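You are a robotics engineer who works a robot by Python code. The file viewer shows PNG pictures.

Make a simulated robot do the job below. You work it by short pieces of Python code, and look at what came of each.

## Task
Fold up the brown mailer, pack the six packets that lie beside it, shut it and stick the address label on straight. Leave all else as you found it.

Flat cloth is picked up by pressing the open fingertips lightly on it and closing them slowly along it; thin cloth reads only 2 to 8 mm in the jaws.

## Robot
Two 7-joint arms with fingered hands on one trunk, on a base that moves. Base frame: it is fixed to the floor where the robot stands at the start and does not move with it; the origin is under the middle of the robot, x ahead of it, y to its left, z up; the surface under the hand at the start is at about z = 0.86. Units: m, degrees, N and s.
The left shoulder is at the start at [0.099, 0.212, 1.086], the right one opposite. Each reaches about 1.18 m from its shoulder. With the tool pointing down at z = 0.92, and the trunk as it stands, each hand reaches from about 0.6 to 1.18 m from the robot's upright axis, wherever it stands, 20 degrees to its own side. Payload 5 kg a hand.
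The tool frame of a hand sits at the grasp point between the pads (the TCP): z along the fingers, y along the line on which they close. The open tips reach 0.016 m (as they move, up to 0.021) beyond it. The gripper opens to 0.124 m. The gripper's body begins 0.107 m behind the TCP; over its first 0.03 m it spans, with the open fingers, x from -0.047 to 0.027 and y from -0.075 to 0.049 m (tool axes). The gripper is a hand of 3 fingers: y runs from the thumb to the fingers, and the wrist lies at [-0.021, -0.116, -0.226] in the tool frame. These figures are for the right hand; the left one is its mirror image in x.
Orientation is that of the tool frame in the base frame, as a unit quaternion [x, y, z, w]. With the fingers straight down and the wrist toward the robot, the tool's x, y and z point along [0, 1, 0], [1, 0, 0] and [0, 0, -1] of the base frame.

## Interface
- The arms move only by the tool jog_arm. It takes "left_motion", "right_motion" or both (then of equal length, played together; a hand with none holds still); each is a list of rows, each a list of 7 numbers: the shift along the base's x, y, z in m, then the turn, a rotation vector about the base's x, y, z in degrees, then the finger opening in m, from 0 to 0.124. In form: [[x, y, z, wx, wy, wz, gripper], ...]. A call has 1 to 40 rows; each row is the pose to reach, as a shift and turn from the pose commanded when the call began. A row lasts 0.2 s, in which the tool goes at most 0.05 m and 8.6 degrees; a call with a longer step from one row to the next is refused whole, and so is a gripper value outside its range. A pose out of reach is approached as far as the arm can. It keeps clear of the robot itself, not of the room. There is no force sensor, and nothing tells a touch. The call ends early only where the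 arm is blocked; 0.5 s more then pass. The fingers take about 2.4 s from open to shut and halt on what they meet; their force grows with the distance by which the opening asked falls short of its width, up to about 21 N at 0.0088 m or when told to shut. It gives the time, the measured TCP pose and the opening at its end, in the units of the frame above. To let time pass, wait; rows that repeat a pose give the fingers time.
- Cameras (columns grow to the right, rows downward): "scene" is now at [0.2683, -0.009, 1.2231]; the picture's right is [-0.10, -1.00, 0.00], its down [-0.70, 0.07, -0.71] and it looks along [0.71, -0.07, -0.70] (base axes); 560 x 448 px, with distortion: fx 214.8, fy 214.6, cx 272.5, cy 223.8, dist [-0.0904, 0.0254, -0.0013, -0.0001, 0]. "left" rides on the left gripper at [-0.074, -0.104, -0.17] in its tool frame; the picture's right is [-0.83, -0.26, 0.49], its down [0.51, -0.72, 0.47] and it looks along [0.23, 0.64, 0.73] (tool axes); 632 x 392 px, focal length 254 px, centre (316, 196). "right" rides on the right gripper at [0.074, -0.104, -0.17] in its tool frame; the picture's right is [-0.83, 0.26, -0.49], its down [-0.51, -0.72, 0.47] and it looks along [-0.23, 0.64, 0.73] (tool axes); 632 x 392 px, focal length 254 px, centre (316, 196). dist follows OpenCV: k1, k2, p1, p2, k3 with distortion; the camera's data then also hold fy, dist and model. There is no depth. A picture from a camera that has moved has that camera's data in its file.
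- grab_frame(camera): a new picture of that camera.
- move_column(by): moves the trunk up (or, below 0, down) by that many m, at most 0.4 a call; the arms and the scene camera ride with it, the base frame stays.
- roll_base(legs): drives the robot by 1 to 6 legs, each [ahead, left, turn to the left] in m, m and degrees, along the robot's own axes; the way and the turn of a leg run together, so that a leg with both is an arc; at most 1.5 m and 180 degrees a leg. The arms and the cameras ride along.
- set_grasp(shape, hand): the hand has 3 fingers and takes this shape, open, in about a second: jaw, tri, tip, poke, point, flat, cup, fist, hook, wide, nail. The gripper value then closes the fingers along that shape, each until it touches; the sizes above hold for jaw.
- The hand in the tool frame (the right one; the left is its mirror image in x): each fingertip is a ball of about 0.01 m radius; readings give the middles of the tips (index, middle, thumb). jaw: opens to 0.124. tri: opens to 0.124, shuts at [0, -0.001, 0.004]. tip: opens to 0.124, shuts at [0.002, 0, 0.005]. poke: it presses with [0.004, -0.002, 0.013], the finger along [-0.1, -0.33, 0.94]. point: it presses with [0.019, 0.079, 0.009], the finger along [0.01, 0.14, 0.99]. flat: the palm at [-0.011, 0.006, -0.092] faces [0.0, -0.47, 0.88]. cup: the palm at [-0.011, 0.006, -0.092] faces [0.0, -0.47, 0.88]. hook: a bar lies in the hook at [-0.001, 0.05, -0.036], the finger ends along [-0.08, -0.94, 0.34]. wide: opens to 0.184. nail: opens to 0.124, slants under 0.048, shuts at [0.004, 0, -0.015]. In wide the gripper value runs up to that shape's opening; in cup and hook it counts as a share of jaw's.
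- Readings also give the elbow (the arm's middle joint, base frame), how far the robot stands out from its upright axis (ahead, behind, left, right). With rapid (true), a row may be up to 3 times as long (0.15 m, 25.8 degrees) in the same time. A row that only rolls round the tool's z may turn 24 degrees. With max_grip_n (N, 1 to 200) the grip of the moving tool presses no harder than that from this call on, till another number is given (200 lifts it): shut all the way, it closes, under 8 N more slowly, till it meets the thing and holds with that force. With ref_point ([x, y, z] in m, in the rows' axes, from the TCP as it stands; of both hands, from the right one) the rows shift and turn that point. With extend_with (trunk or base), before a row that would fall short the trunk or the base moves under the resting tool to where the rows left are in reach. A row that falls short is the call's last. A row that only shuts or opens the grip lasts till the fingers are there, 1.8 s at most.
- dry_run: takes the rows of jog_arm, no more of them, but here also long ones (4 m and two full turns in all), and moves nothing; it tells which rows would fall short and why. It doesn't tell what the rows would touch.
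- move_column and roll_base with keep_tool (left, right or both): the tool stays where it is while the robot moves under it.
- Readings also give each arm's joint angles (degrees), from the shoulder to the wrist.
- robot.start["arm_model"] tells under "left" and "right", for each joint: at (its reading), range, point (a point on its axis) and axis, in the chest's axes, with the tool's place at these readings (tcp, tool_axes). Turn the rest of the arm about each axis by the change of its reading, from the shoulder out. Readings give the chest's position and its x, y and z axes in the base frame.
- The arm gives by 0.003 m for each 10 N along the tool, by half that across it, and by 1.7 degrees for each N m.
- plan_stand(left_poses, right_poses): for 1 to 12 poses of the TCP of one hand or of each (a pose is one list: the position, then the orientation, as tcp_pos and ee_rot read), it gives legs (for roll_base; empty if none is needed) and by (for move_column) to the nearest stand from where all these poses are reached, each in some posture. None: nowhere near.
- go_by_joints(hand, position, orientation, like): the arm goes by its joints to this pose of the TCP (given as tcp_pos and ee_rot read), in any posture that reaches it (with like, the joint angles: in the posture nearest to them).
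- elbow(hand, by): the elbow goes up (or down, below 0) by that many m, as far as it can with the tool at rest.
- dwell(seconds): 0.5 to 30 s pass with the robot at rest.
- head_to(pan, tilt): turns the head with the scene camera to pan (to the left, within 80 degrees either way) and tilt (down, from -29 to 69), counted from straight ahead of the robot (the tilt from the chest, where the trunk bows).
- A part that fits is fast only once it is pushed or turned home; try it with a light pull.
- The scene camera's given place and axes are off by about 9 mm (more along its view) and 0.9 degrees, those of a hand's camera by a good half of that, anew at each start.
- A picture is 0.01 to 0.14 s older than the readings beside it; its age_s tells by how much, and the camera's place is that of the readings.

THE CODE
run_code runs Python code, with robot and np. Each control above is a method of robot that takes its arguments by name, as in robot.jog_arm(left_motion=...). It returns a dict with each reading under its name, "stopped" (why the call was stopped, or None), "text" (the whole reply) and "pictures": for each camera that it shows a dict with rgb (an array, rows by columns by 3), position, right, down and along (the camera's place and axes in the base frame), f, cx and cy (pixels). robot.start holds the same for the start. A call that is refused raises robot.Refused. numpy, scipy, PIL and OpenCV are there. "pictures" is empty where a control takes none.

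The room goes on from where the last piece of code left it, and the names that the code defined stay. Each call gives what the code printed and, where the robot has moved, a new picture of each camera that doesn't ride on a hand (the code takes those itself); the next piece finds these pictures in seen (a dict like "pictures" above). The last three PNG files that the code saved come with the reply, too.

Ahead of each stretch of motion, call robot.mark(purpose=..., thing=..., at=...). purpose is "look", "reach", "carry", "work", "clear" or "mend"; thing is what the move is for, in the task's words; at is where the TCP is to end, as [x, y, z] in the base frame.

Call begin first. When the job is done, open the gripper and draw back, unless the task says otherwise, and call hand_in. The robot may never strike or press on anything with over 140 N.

Request:
begin()

```text
The code runs in /workdir/runs/start0.
clock: 0.0
left_tcp_pos: [0.8133, 0.2795, 1.1127]
left_ee_rot: [0.707, 0.707, 0.0, 0.0]
left_gripper_width: 0.1236
left_shape: jaw
left_fingertips: [[-0.009, 0.0707, 0.0043], [0.0164, 0.0703, 0.0045], [0.0003, -0.0718, 0.0021]]
left_joint angles: [106.7, 33.8, -23.9, 98.4, 45.4, -114.6, 27.1]
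left_elbow: [0.4912, 0.4687, 0.984]
right_tcp_pos: [0.633, -0.2849, 1.0998]
right_ee_rot: [0.707, 0.707, 0.0, 0.0]
right_gripper_width: 0.1235
right_shape: jaw
right_fingertips: [[0.0085, 0.0709, 0.0049], [-0.016, 0.0713, 0.0051], [0.0003, -0.072, 0.0019]]
right_joint angles: [108.5, 57.1, -32.1, 124.9, -108.2, 110.9, -129.9]
right_elbow: [0.3703, -0.604, 1.0331]
trunk travel left (down, up): [-0.275, 0.288]
robot x, y, heading: [-0.0, 0.0031, -0.2]
stands out: [0.909, 0.297, 0.559, 0.699]
chest position: [0.0821, -0.0001, 1.0975]
chest axes: [[0.8074, 0.0, -0.59], [0.0, 1.0, 0.0], [0.59, 0.0, 0.8074]]
head pan, tilt: [-5.7, 44.4]
at 0 s; pictures: scene
```

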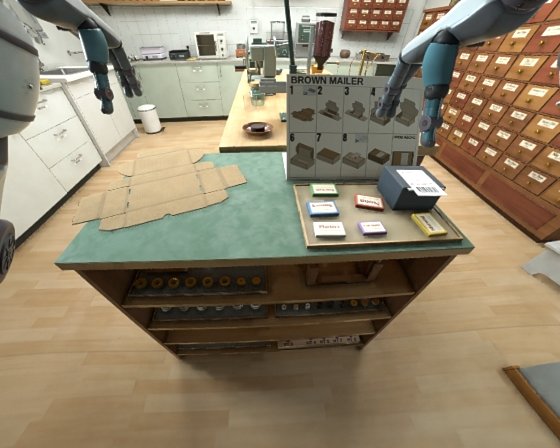

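```python
from PIL import Image
import cv2
print(robot.start.keys())
for k,v in robot.start.items():
    if k not in ('pictures',): print(k, v if k!='text' else '')
def save(p,name,s=2,crop=None):
    im=p['rgb']
    if crop: im=im[crop[1]:crop[3],crop[0]:crop[2]]
    im=cv2.resize(im,None,fx=s,fy=s,interpolation=cv2.INTER_CUBIC)
    Image.fromarray(im).save(name)
P={}
for c in ('scene','left','right'):
    r=robot.grab_frame(camera=c)
    P[c]=r['pictures'][c]
    print({k:v for k,v in P[c].items() if k!='rgb'})
    save(P[c],c+'.png',2)
```

```text
dict_keys(['stopped', 'text', 'clock', 'left_tcp_pos', 'left_ee_rot', 'left_gripper_width', 'left_shape', 'left_fingertips', 'left_joint angles', 'left_elbow', 'right_tcp_pos', 'right_ee_rot', 'right_gripper_width', 'right_shape', 'right_fingertips', 'right_joint angles', 'right_elbow', 'trunk travel left (down, up)', 'robot x, y, heading', 'stands out', 'chest position', 'chest axes', 'head pan, tilt', 'pictures', 'arm_model'])
stopped None
text 
clock 0.0
left_tcp_pos [0.8133, 0.2795, 1.1127]
left_ee_rot [0.707, 0.707, 0.0, 0.0]
left_gripper_width 0.1236
left_shape jaw
left_fingertips [[-0.009, 0.0707, 0.0043], [0.0164, 0.0703, 0.0045], [0.0003, -0.0718, 0.0021]]
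left_joint angles [106.7, 33.8, -23.9, 98.4, 45.4, -114.6, 27.1]
left_elbow [0.4912, 0.4687, 0.984]
right_tcp_pos [0.633, -0.2849, 1.0998]
right_ee_rot [0.707, 0.707, 0.0, 0.0]
right_gripper_width 0.1235
right_shape jaw
right_fingertips [[0.0085, 0.0709, 0.0049], [-0.016, 0.0713, 0.0051], [0.0003, -0.072, 0.0019]]
right_joint angles [108.5, 57.1, -32.1, 124.9, -108.2, 110.9, -129.9]
right_elbow [0.3703, -0.604, 1.0331]
trunk travel left (down, up) [-0.275, 0.288]
robot x, y, heading [-0.0, 0.0031, -0.2]
stands out [0.909, 0.297, 0.559, 0.699]
chest position [0.0821, -0.0001, 1.0975]
chest axes [[0.8074, 0.0, -0.59], [0.0, 1.0, 0.0], [0.59, 0.0, 0.8074]]
head pan, tilt [-5.7, 44.4]
arm_model {'left': {'at': [106.69, 33.81, -23.89, 98.42, 45.44, -114.56, 27.13], 'range': [[-66.0, 170.0], [-23.0, 147.0], [-147.0, 147.0], [2.0, 144.0], [-164.0, 164.0], [-115.0, 115.0], [-172.0, 172.0]], 'point': [[0.02, 0.1279, 0.0], [0.02, 0.2117, 0.0], [0.1342, 0.2916, 0.0342], [0.3991, 0.4658, 0.1479], [0.4041, 0.4253, 0.2879], [0.3552, 0.3009, 0.5568], [0.4078, 0.3008, 0.5408]], 'axis': [[0.0, -1.0, 0.0], [-0.2872, 0.0, 0.9579], [-0.7959, -0.5564, -0.2386], [0.6036, -0.7597, -0.2418], [0.1628, 0.4143, -0.8955], [-0.1326, -0.8901, -0.4359], [-0.9569, 0.0004, 0.2903]], 'slides': [False, False, False, False, False, False, False], 'tcp': [0.5817, 0.2794, 0.4429], 'tool_axes': [[0.0003, 1.0, -0.0004], [0.8078, 0.0, 0.5895], [0.5895, -0.0005, -0.8078]]}, 'right': {'at': [108.48, 57.12, -32.05, 124.88, -108.2, 110.91, -129.92], 'range': [[-66.0, 170.0], [-23.0, 147.0], [-147.0, 147.0], [2.0, 144.0], [-164.0, 164.0], [-115.0, 115.0], [-172.0, 172.0]], 'point': [[0.02, -0.128, 0.0], [0.02, -0.2117, 0.0], [0.0939, -0.3323, 0.0247], [0.2718, -0.6032, 0.1163], [0.2664, -0.5207, 0.2364], [0.2159, -0.3055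, 0.4397], [0.2686, -0.3055, 0.4238]], 'axis': [[0.0, -1.0, 0.0], [0.317, 0.0, -0.9484], [0.5149, -0.8398, 0.1721], [-0.8433, -0.4601, 0.2777], [-0.1681, 0.7166, 0.6769], [-0.2216, 0.6417, -0.7343], [0.9573, -0.0003, -0.2892]], 'slides': [False, False, False, False, False, False, False], 'tcp': [0.4426, -0.2843, 0.3261], 'tool_axes': [[0.0003, 1.0, -0.0002], [0.807, -0.0001, 0.5905], [0.5905, -0.0003, -0.807]]}}
{'position': array([ 0.2683, -0.009 ,  1.2231]), 'right': array([-0.0991, -0.9951,  0.    ]), 'down': array([-0.6966,  0.0694, -0.7141]), 'along': array([ 0.7105, -0.0708, -0.7001]), 'f': 214.8, 'cx': 272.5, 'cy': 223.8, 'fy': 214.6, 'dist': array([-0.0904,  0.0254, -0.0013, -0.0001,  0.    ]), 'model': 'radial', 'age_s': 0.02}
{'position': array([0.7097, 0.2065, 1.2823]), 'right': array([-0.263 , -0.8296, -0.4925]), 'down': array([-0.7208,  0.5082, -0.4713]), 'along': array([ 0.6414,  0.2311, -0.7317]), 'f': 254.2, 'cx': 316.0, 'cy': 196.0, 'age_s': 0.027}
{'position': array([ 0.5285, -0.2104,  1.2692]), 'right': array([ 0.2612, -0.8298,  0.4931]), 'down': array([-0.7216, -0.5072, -0.4711]), 'along': array([ 0.6411, -0.2328, -0.7314]), 'f': 254.2, 'cx': 316.0, 'cy': 196.0, 'age_s': 0.023}
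at 0 s; pictures: scene.png, left.png, right.png
```

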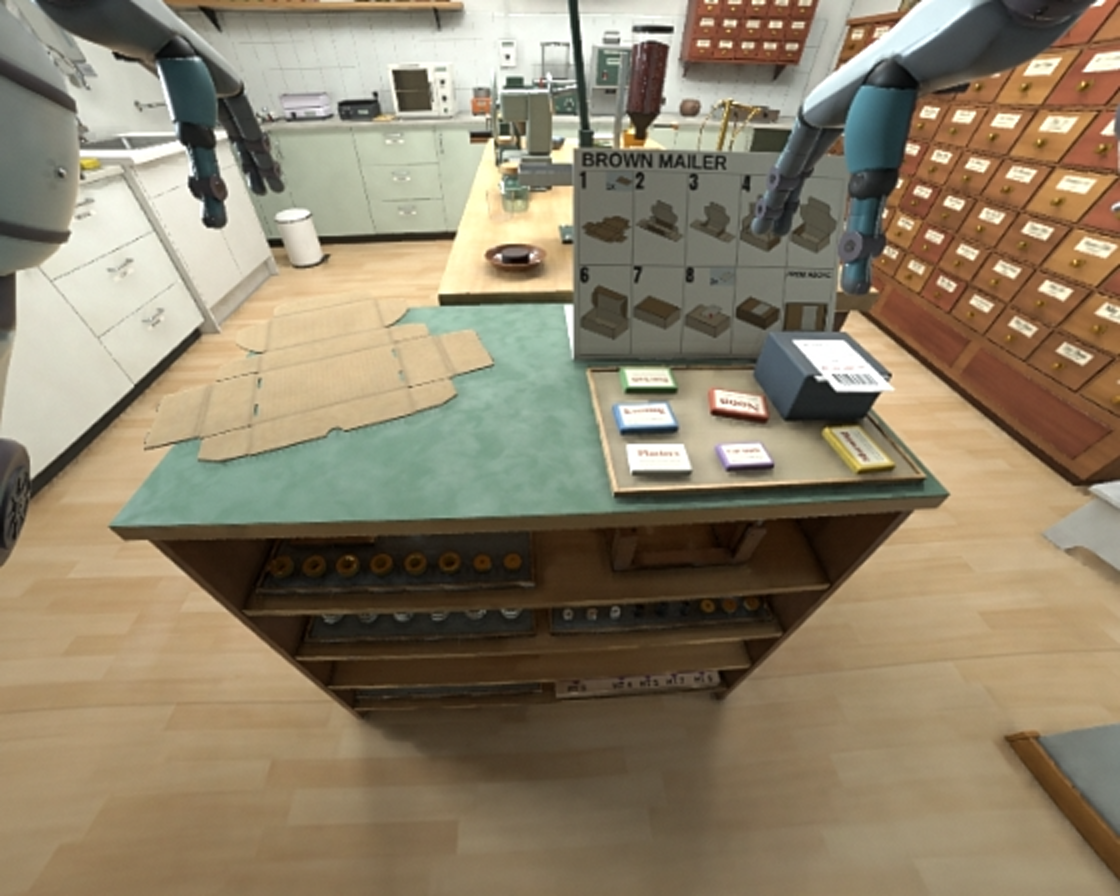

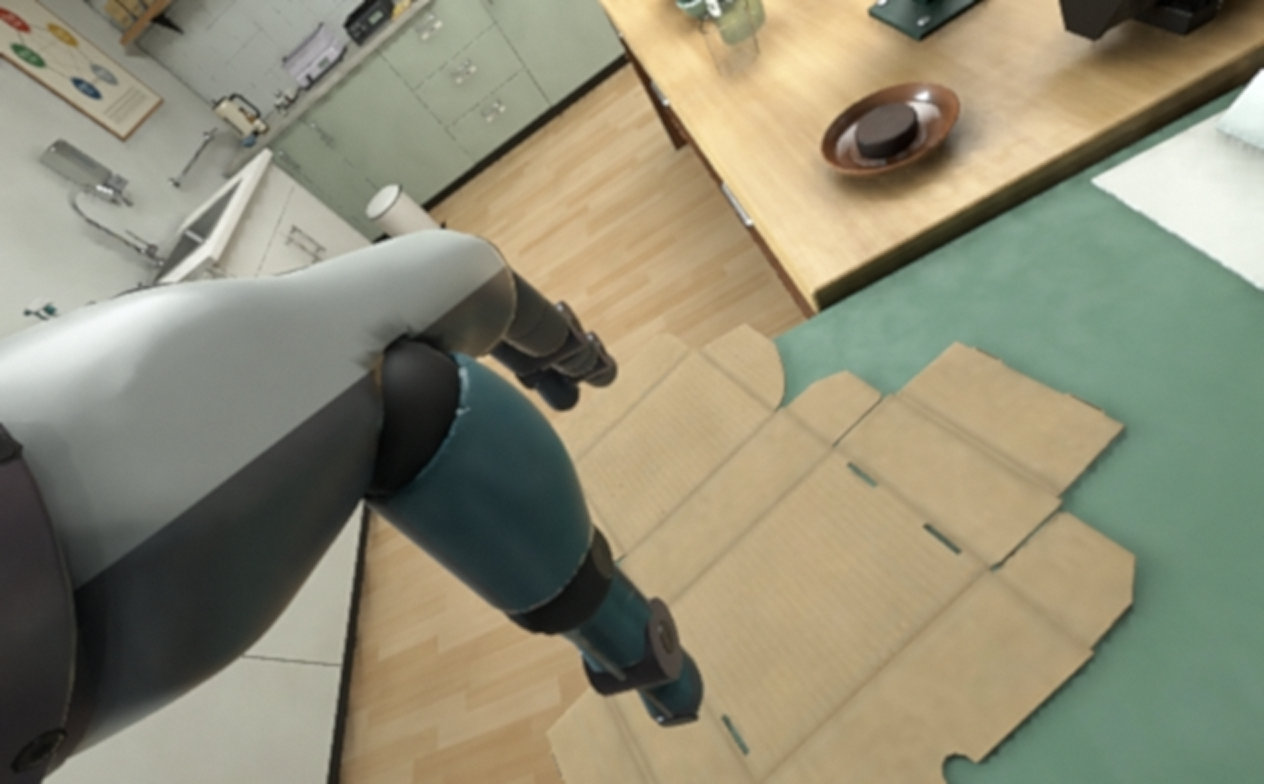

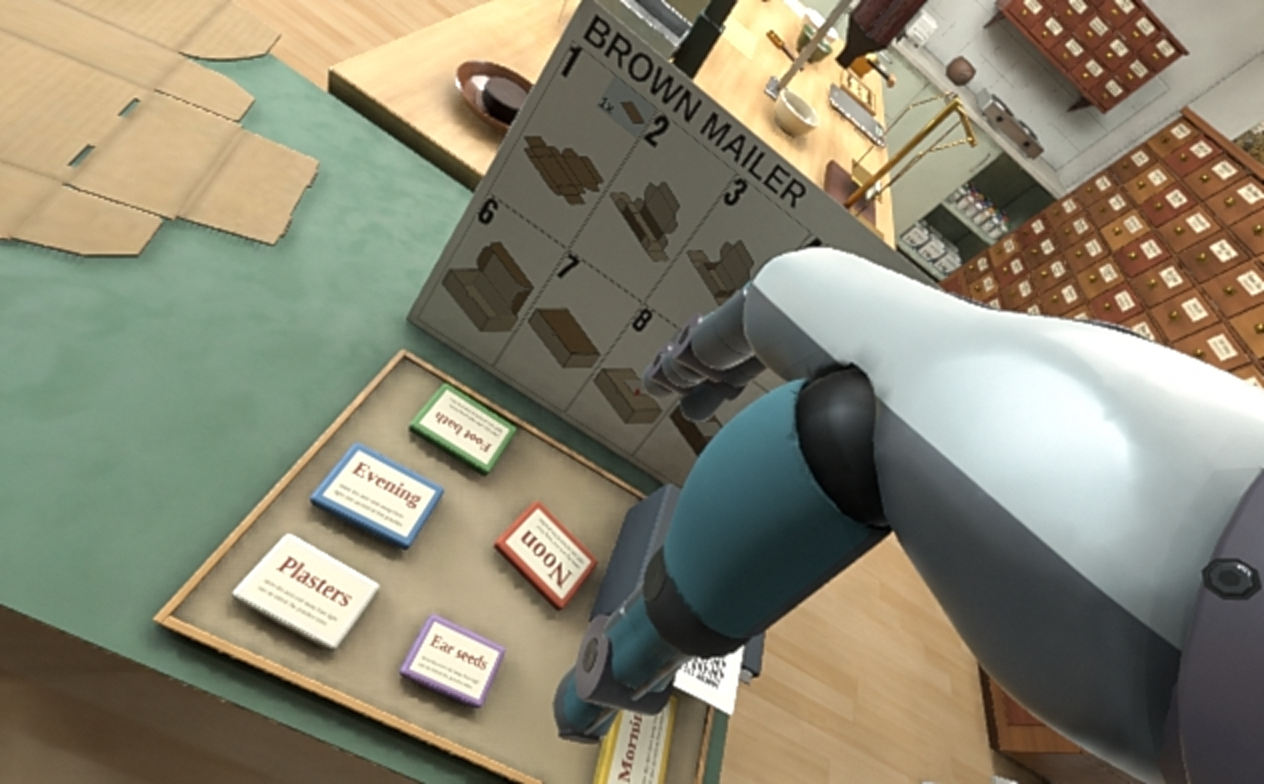

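```python
save(P['scene'],'a.png',7,(280,65,430,185))
save(P['right'],'b.png',5,(200,0,420,250))
save(P['scene'],'c.png',6,(60,135,260,245))
```

```text
at 0 s; pictures: a.png, b.png, c.png
```

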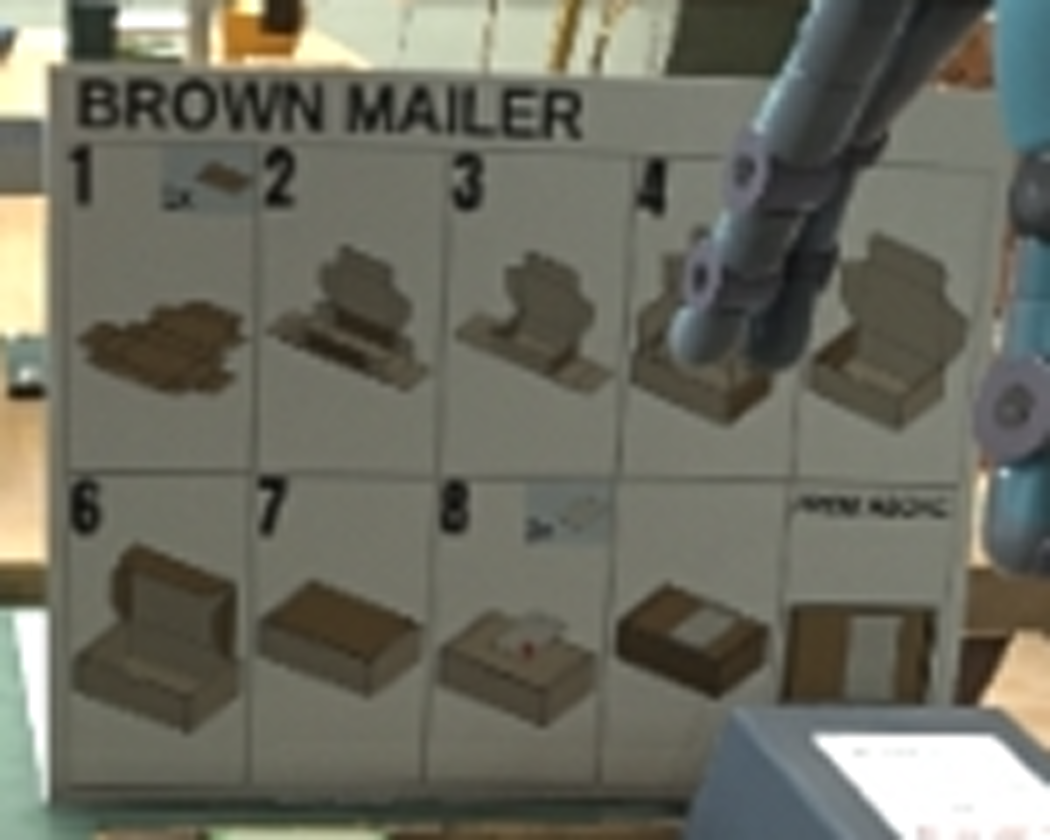

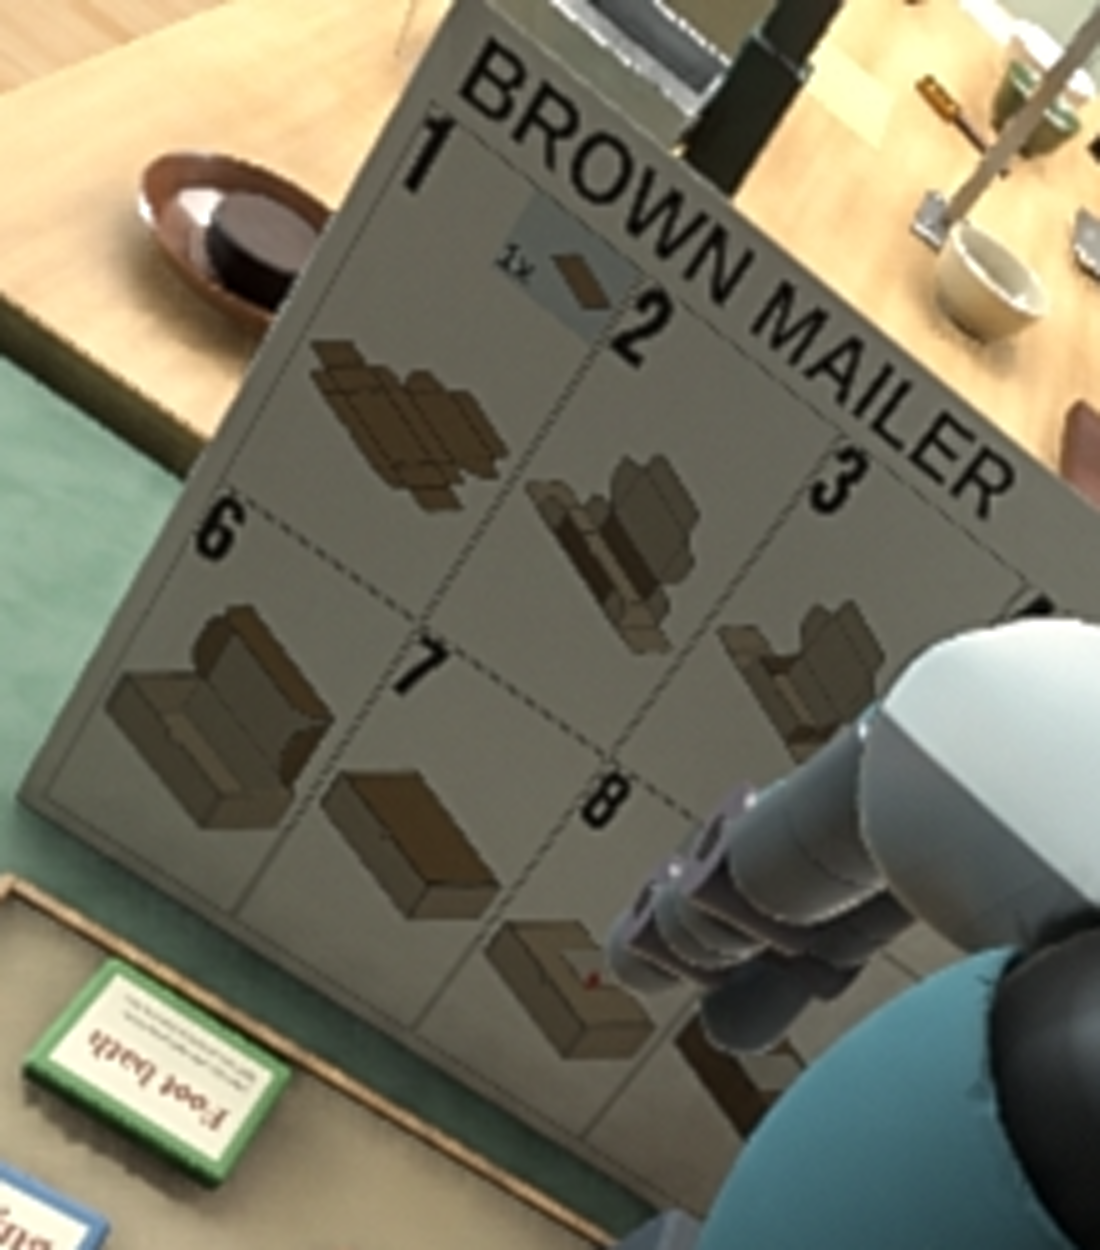

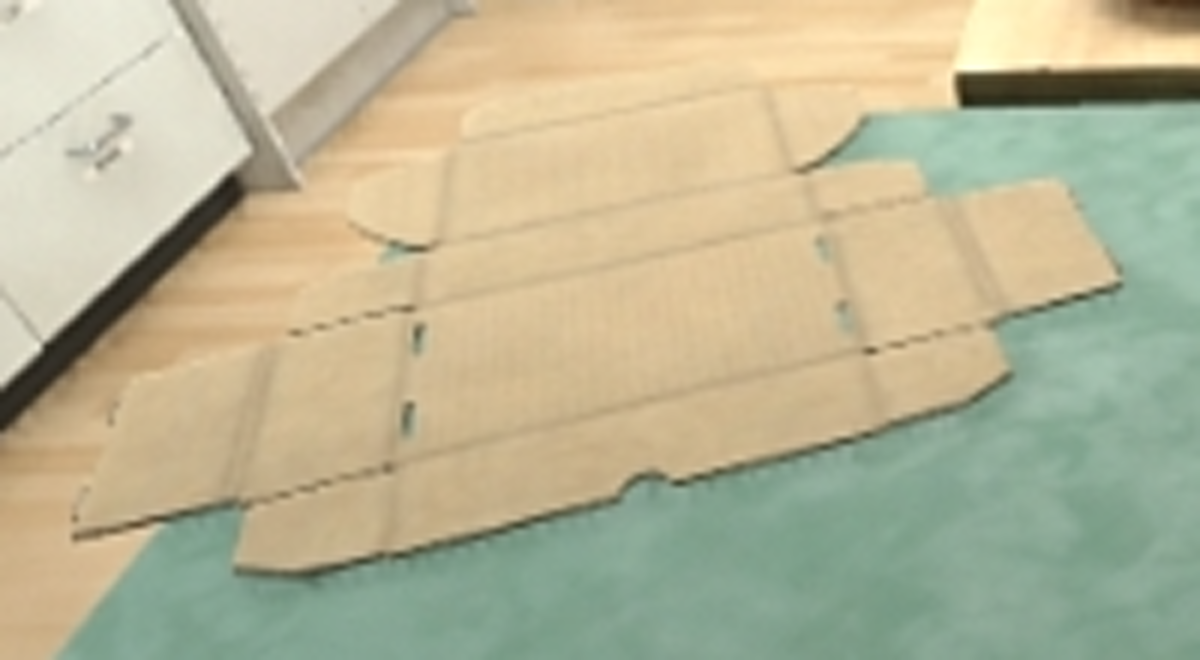

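```python
from scipy.spatial.transform import Rotation as Rot
from scipy.optimize import least_squares
def camR(p): return np.array([p['right'],p['down'],p['along']])
def proj(p,X):
    X=np.asarray(X,float); sh=X.shape[:-1]; X=X.reshape(-1,3)
    c=(X-p['position'])@camR(p).T
    z=np.maximum(c[:,2],1e-4)
    x=c[:,0]/z;y=c[:,1]/z
    if 'dist' in p:
        k1,k2,p1,p2,k3=p['dist'];r2=x*x+y*y
        rad=1+k1*r2+k2*r2*r2+k3*r2**3
        x,y=x*rad+2*p1*x*y+p2*(r2+2*x*x),y*rad+p1*(r2+2*y*y)+2*p2*x*y
    return np.stack([p['f']*x+p['cx'],p.get('fy',p['f'])*y+p['cy']],-1).reshape(sh+(2,))
def ray(p,u,v):
    if 'dist' in p:
        K=np.array([[p['f'],0,p['cx']],[0,p.get('fy',p['f']),p['cy']],[0,0,1]])
        x,y=cv2.undistortPointsIter(np.array([[[u,v]]],float),K,np.array(p['dist']),None,None,(3,100,1e-9))[0,0]
    else: x=(u-p['cx'])/p['f'];y=(v-p['cy'])/p['f']
    d=x*p['right']+y*p['down']+p['along'];return d/np.linalg.norm(d)
def onz(p,u,v,z):
    d=ray(p,u,v);return p['position']+d*(z-p['position'][2])/d[2]
def tri(obs):
    A=np.zeros((3,3));b=np.zeros(3)
    for p,u,v in obs:
        d=ray(p,u,v);M=np.eye(3)-np.outer(d,d);A+=M;b+=M@p['position']
    X=np.linalg.solve(A,b)
    return X,[np.round(proj(p,X)-[u,v],1) for p,u,v in obs]
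def ortho(p,z,x0,x1,y0,y1,res=0.001,grid=0.05,name=None):
    # image up = +x, left = +y
    xs=np.arange(x1,x0,-res);ys=np.arange(y1,y0,-res)
    X,Y=np.meshgrid(xs,ys,indexing='ij')
    uv=proj(p,np.stack([X,Y,np.full_like(X,z)],-1)).astype(np.float32)
    im=cv2.remap(p['rgb'],uv[...,0],uv[...,1],cv2.INTER_CUBIC)
    if grid:
        for x in np.arange(np.ceil(x0/grid)*grid,x1,grid):
            r=int(round((x1-x)/res));cv2.line(im,(0,r),(8,r),(255,0,0),1);cv2.putText(im,'%.2f'%x,(10,r+4),0,0.4,(255,0,0),1)
            for y in np.arange(np.ceil(y0/grid)*grid,y1,grid):
                c=int(round((y1-y)/res));cv2.drawMarker(im,(c,r),(255,0,0),cv2.MARKER_CROSS,5,1)
        for y in np.arange(np.ceil(y0/grid)*grid,y1,grid):
            c=int(round((y1-y)/res));cv2.putText(im,'%.2f'%y,(c-14,12),0,0.4,(255,0,0),1)
    if name: Image.fromarray(im).save(name)
    return im
ortho(P['scene'],0.86,0.45,1.25,-0.6,0.75,0.001,name='a.png')
ortho(P['left'],0.86,0.55,1.2,-0.05,0.7,0.0007,name='b.png')
ortho(P['right'],0.86,0.45,1.25,-0.6,0.75,0.001,name='c.png');
```

```text
at 0 s; pictures: a.png, b.png, c.png
```

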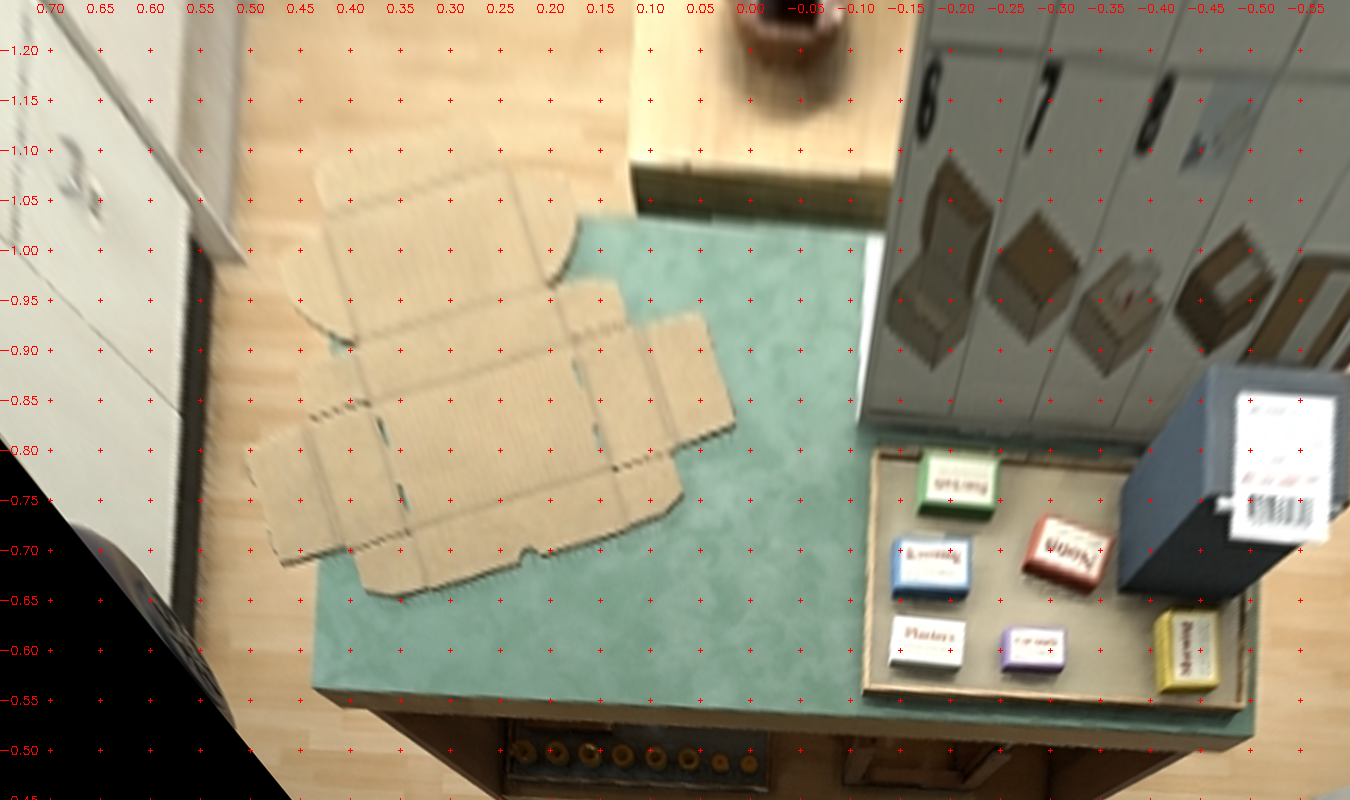

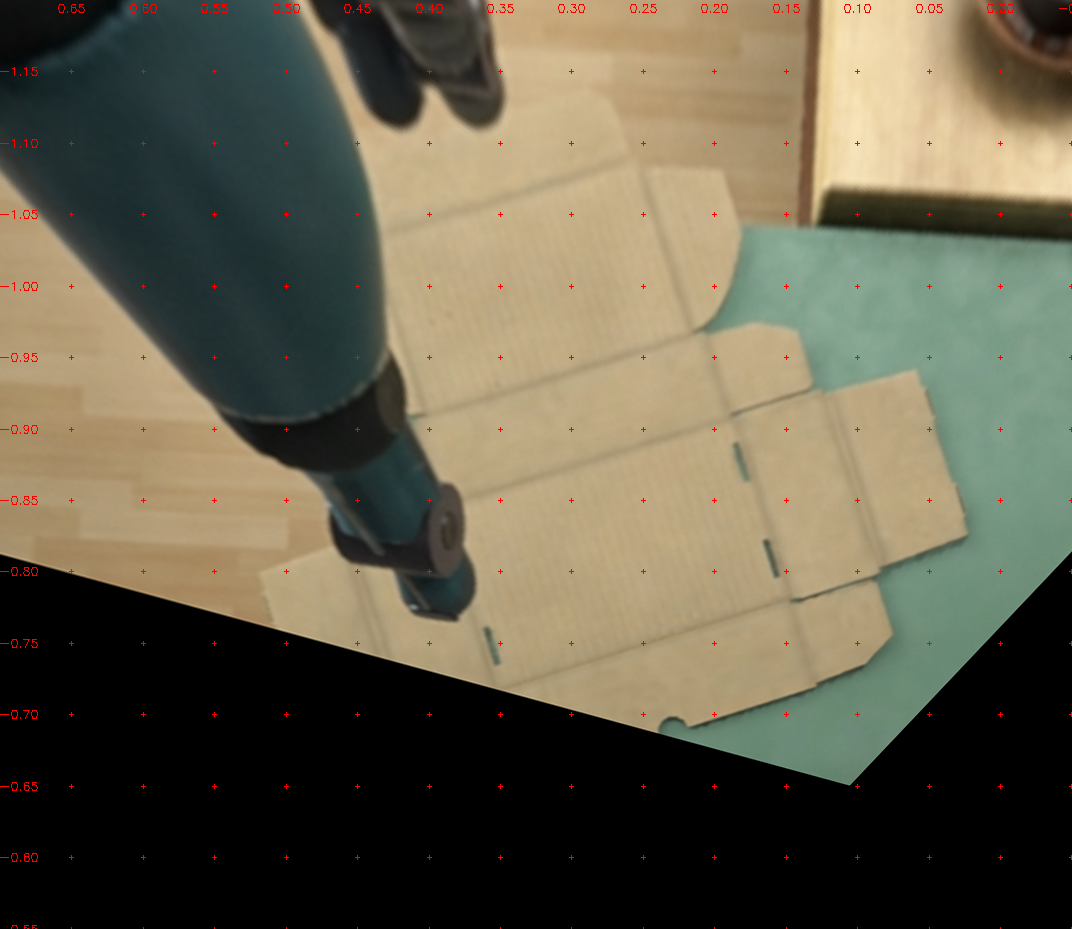

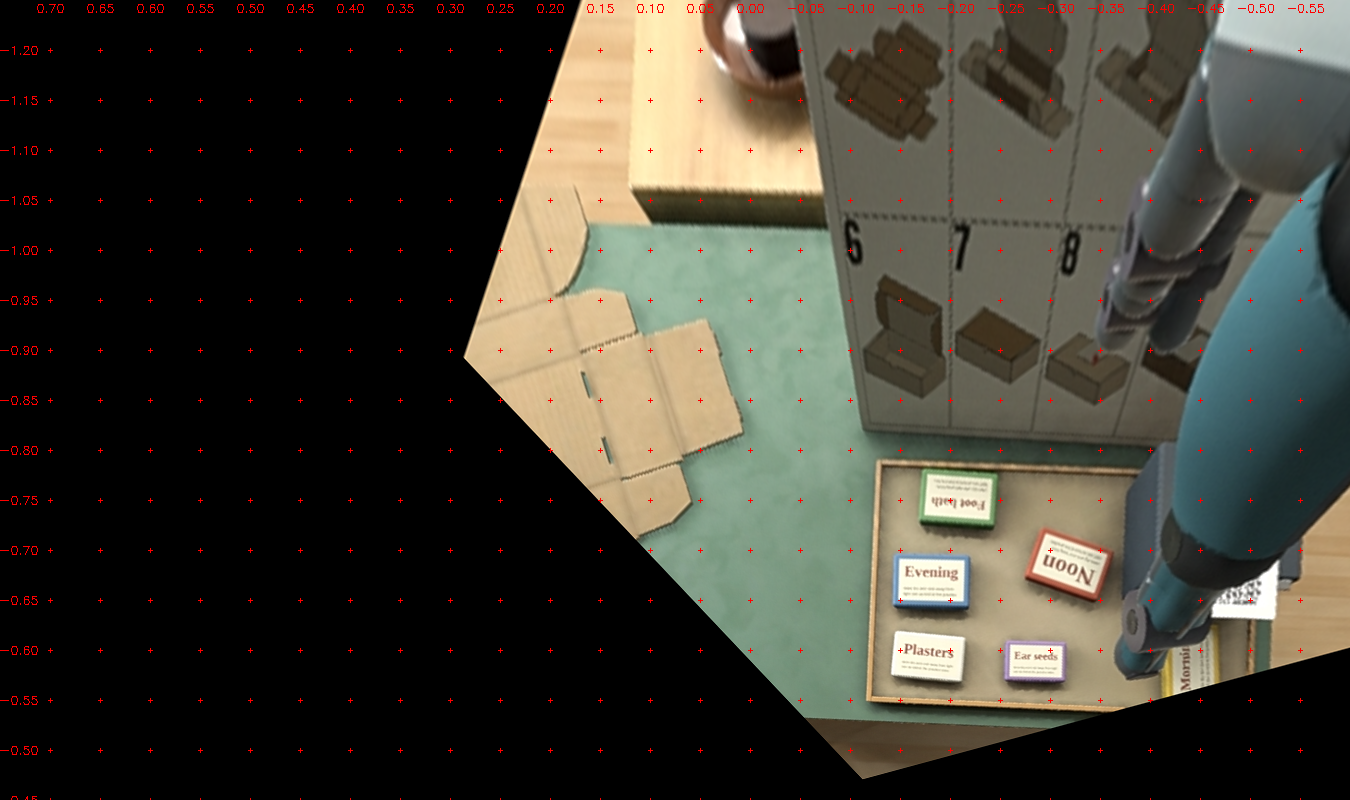

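```python
def zoom(p,name,crop,s=8,step=10,pts=None,gamma=1.0):
    x0,y0,x1,y1=crop
    im=p['rgb'] if isinstance(p,dict) else p
    M=np.array([[1/s,0,x0],[0,1/s,y0]])
    out=cv2.warpAffine(im,M,(int((x1-x0)*s),int((y1-y0)*s)),flags=cv2.INTER_CUBIC|cv2.WARP_INVERSE_MAP)
    if gamma!=1: out=(255*(out/255.)**gamma).astype(np.uint8)
    if pts is not None:
        for q in np.reshape(pts,(-1,2)):
            cv2.drawMarker(out,(int(round((q[0]-x0)*s)),int(round((q[1]-y0)*s))),(255,0,0),cv2.MARKER_CROSS,9,1)
    if name: Image.fromarray(out).save(name)
    return out
zoom(P['left'],'a.png',(360,150,580,392),5)
zoom(P['right'],'b.png',(0,0,180,140),7)
zoom(P['scene'],'c.png',(120,140,260,230),9);
```

```text
at 0 s; pictures: a.png, b.png, c.png
```

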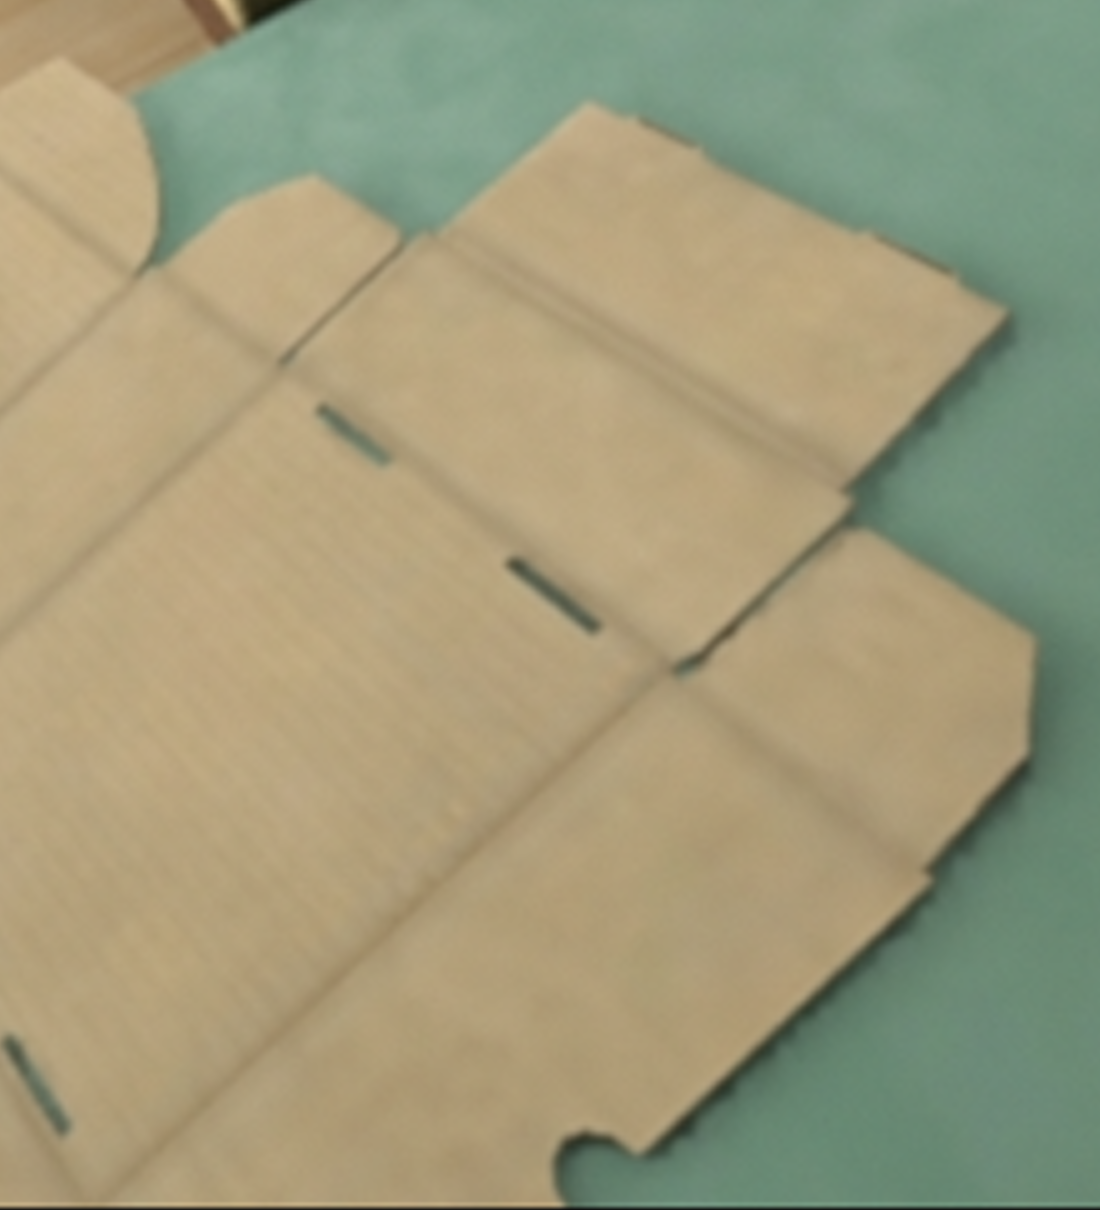

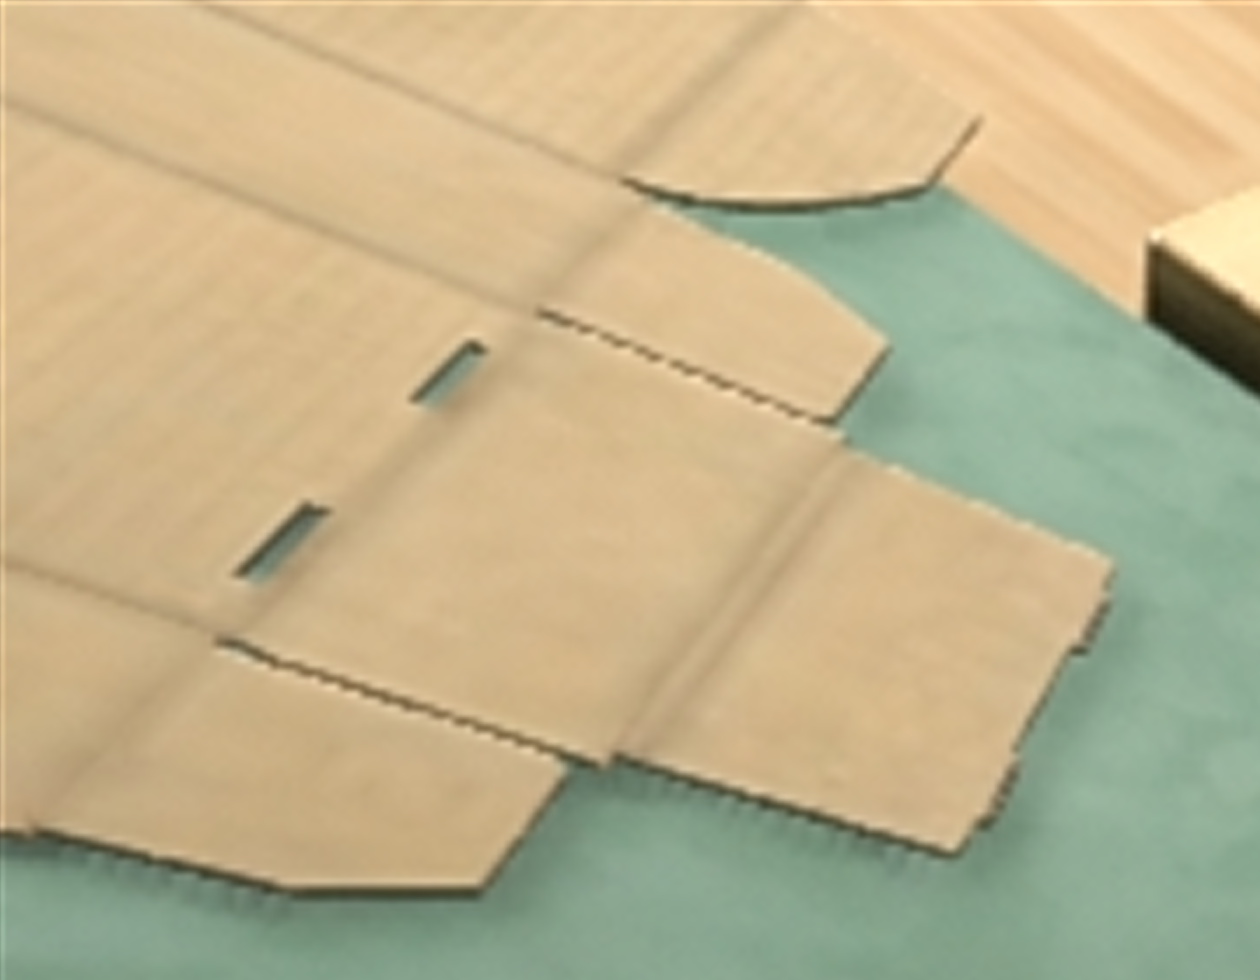

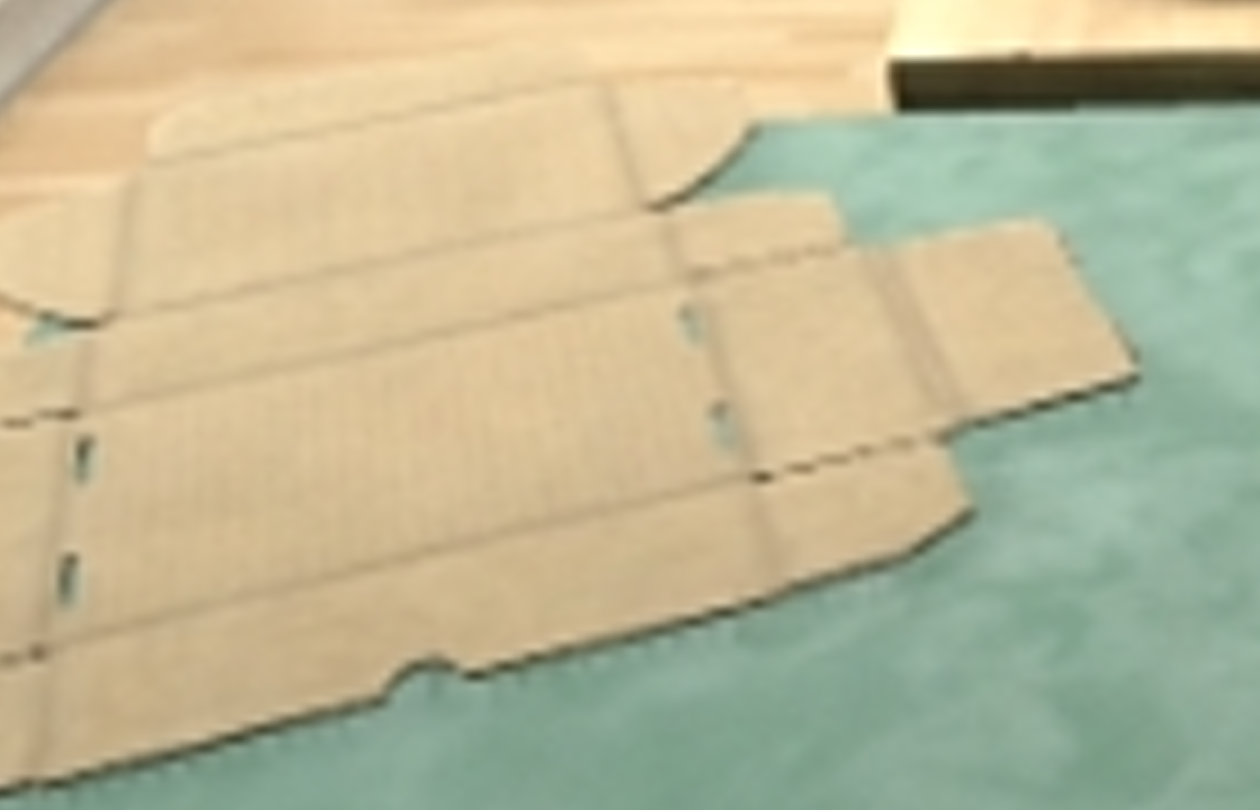

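```python
S=robot.start
def toolR(s,h): return Rot.from_quat(s[h+'_ee_rot']).as_matrix()
def tips(s,h): return np.array(s[h+'_tcp_pos'])+np.array(s[h+'_fingertips'])@toolR(s,h).T
def drawtips(p,s,crop,sc,hs=('left','right')):
    o=zoom(p,None,crop,sc)
    for h in hs:
        for t in tips(s,h):
            d=(t-p['position'])@p['along']
            if d<0.02: continue
            q=proj(p,t); c=(int((q[0]-crop[0])*sc),int((q[1]-crop[1])*sc))
            cv2.circle(o,c,int(0.01*p['f']/d*sc),(255,0,0),1);cv2.drawMarker(o,c,(255,0,0),0,7,1)
    return o
a=np.hstack([drawtips(P['left'],S,(250,140,370,380),4),drawtips(P['right'],S,(262,140,382,380),4)])
Image.fromarray(a).save('a.png')
a=np.hstack([drawtips(P['scene'],S,(80,50,160,150),8),drawtips(P['scene'],S,(370,55,450,155),8)])
Image.fromarray(a).save('b.png')
L=lambda x,y:(P['left'],360+x/5,150+y/5)
R_=lambda x,y:(P['right'],x/7,y/7)
C=lambda x,y:(P['scene'],120+x/9,140+y/9)
OBS={'RinB':[L(588,101),R_(1115,562),C(1045,217)],'RinF':[L(1008,311),R_(957,850),C(1139,372)],
'RoutF':[L(853,498),R_(603,762)],'FRe1':[L(1036,640),R_(482,885),C(973,507)],'FRe2':[L(1028,753),R_(290,885),C(905,550)],
'FwR':[L(932,880),R_(27,829)],'notchR':[L(641,1155),C(470,675)],'sRF':[L(553,596),R_(283,543),C(722,424)],
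'sRB':[L(353,434),R_(450,373),C(690,323)],'sLF':[L(37,1085),C(67,578)],'BRe0':[L(402,236),R_(832,417)],
'BRe1':[L(317,175),R_(888,343),C(828,196)],'lidR':[L(62,58),R_(979,114),C(742,88)]}
for k,o in OBS.items(): X,e=tri(o);print(k,X.round(4),e)
```

```text
RinB [0.947  0.0523 0.8502] [array([ 1.9, -1.1]), array([ 0.7, -2. ]), array([-0.6,  1.4])]
RinF [0.8292 0.0156 0.8526] [array([ 2.4, -2. ]), array([-0.4, -2.8]), array([-0.2,  1.9])]
RoutF [0.803  0.0794 0.8432] [array([0.1, 0.7]), array([ 0.6, -0.2])]
FRe1 [0.7577 0.0687 0.853 ] [array([ 3. , -2.6]), array([-0.9, -3.4]), array([-0.3,  2.2])]
FRe2 [0.7368 0.0882 0.8539] [array([ 3.3, -2.2]), array([-0.6, -3.8]), array([-0.4,  2.2])]
FwR [0.7209 0.1256 0.8434] [array([-0.2, -0.5]), array([-0.5,  0.1])]
notchR [0.6936 0.2133 0.8589] [array([ 2.7, -3.8]), array([-2.1,  0.7])]
sRF [0.811  0.1551 0.8532] [array([ 2.8, -1.8]), array([-0.4, -4.3]), array([-0.5,  2.3])]
sRB [0.8798 0.177  0.852 ] [array([ 2.2, -1.1]), array([ 0.3, -3.6]), array([-0.5,  1.9])]
sLF [0.7494 0.3501 0.8629] [array([ 2.2, -2.7]), array([-1.9,  0.2])]
BRe0 [0.9393 0.1288 0.8416] [array([0. , 0.3]), array([ 0.3, -0.1])]
BRe1 [0.9731 0.1374 0.8507] [array([ 1.4, -0.7]), array([ 0.4, -2.5]), array([-0.3,  1.4])]
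lidR [1.0891 0.1913 0.8469] [array([ 1.5, -0.2]), array([ 1.4, -1.3]), array([-1. ,  0.8])]
at 0 s; pictures: a.png, b.png
```

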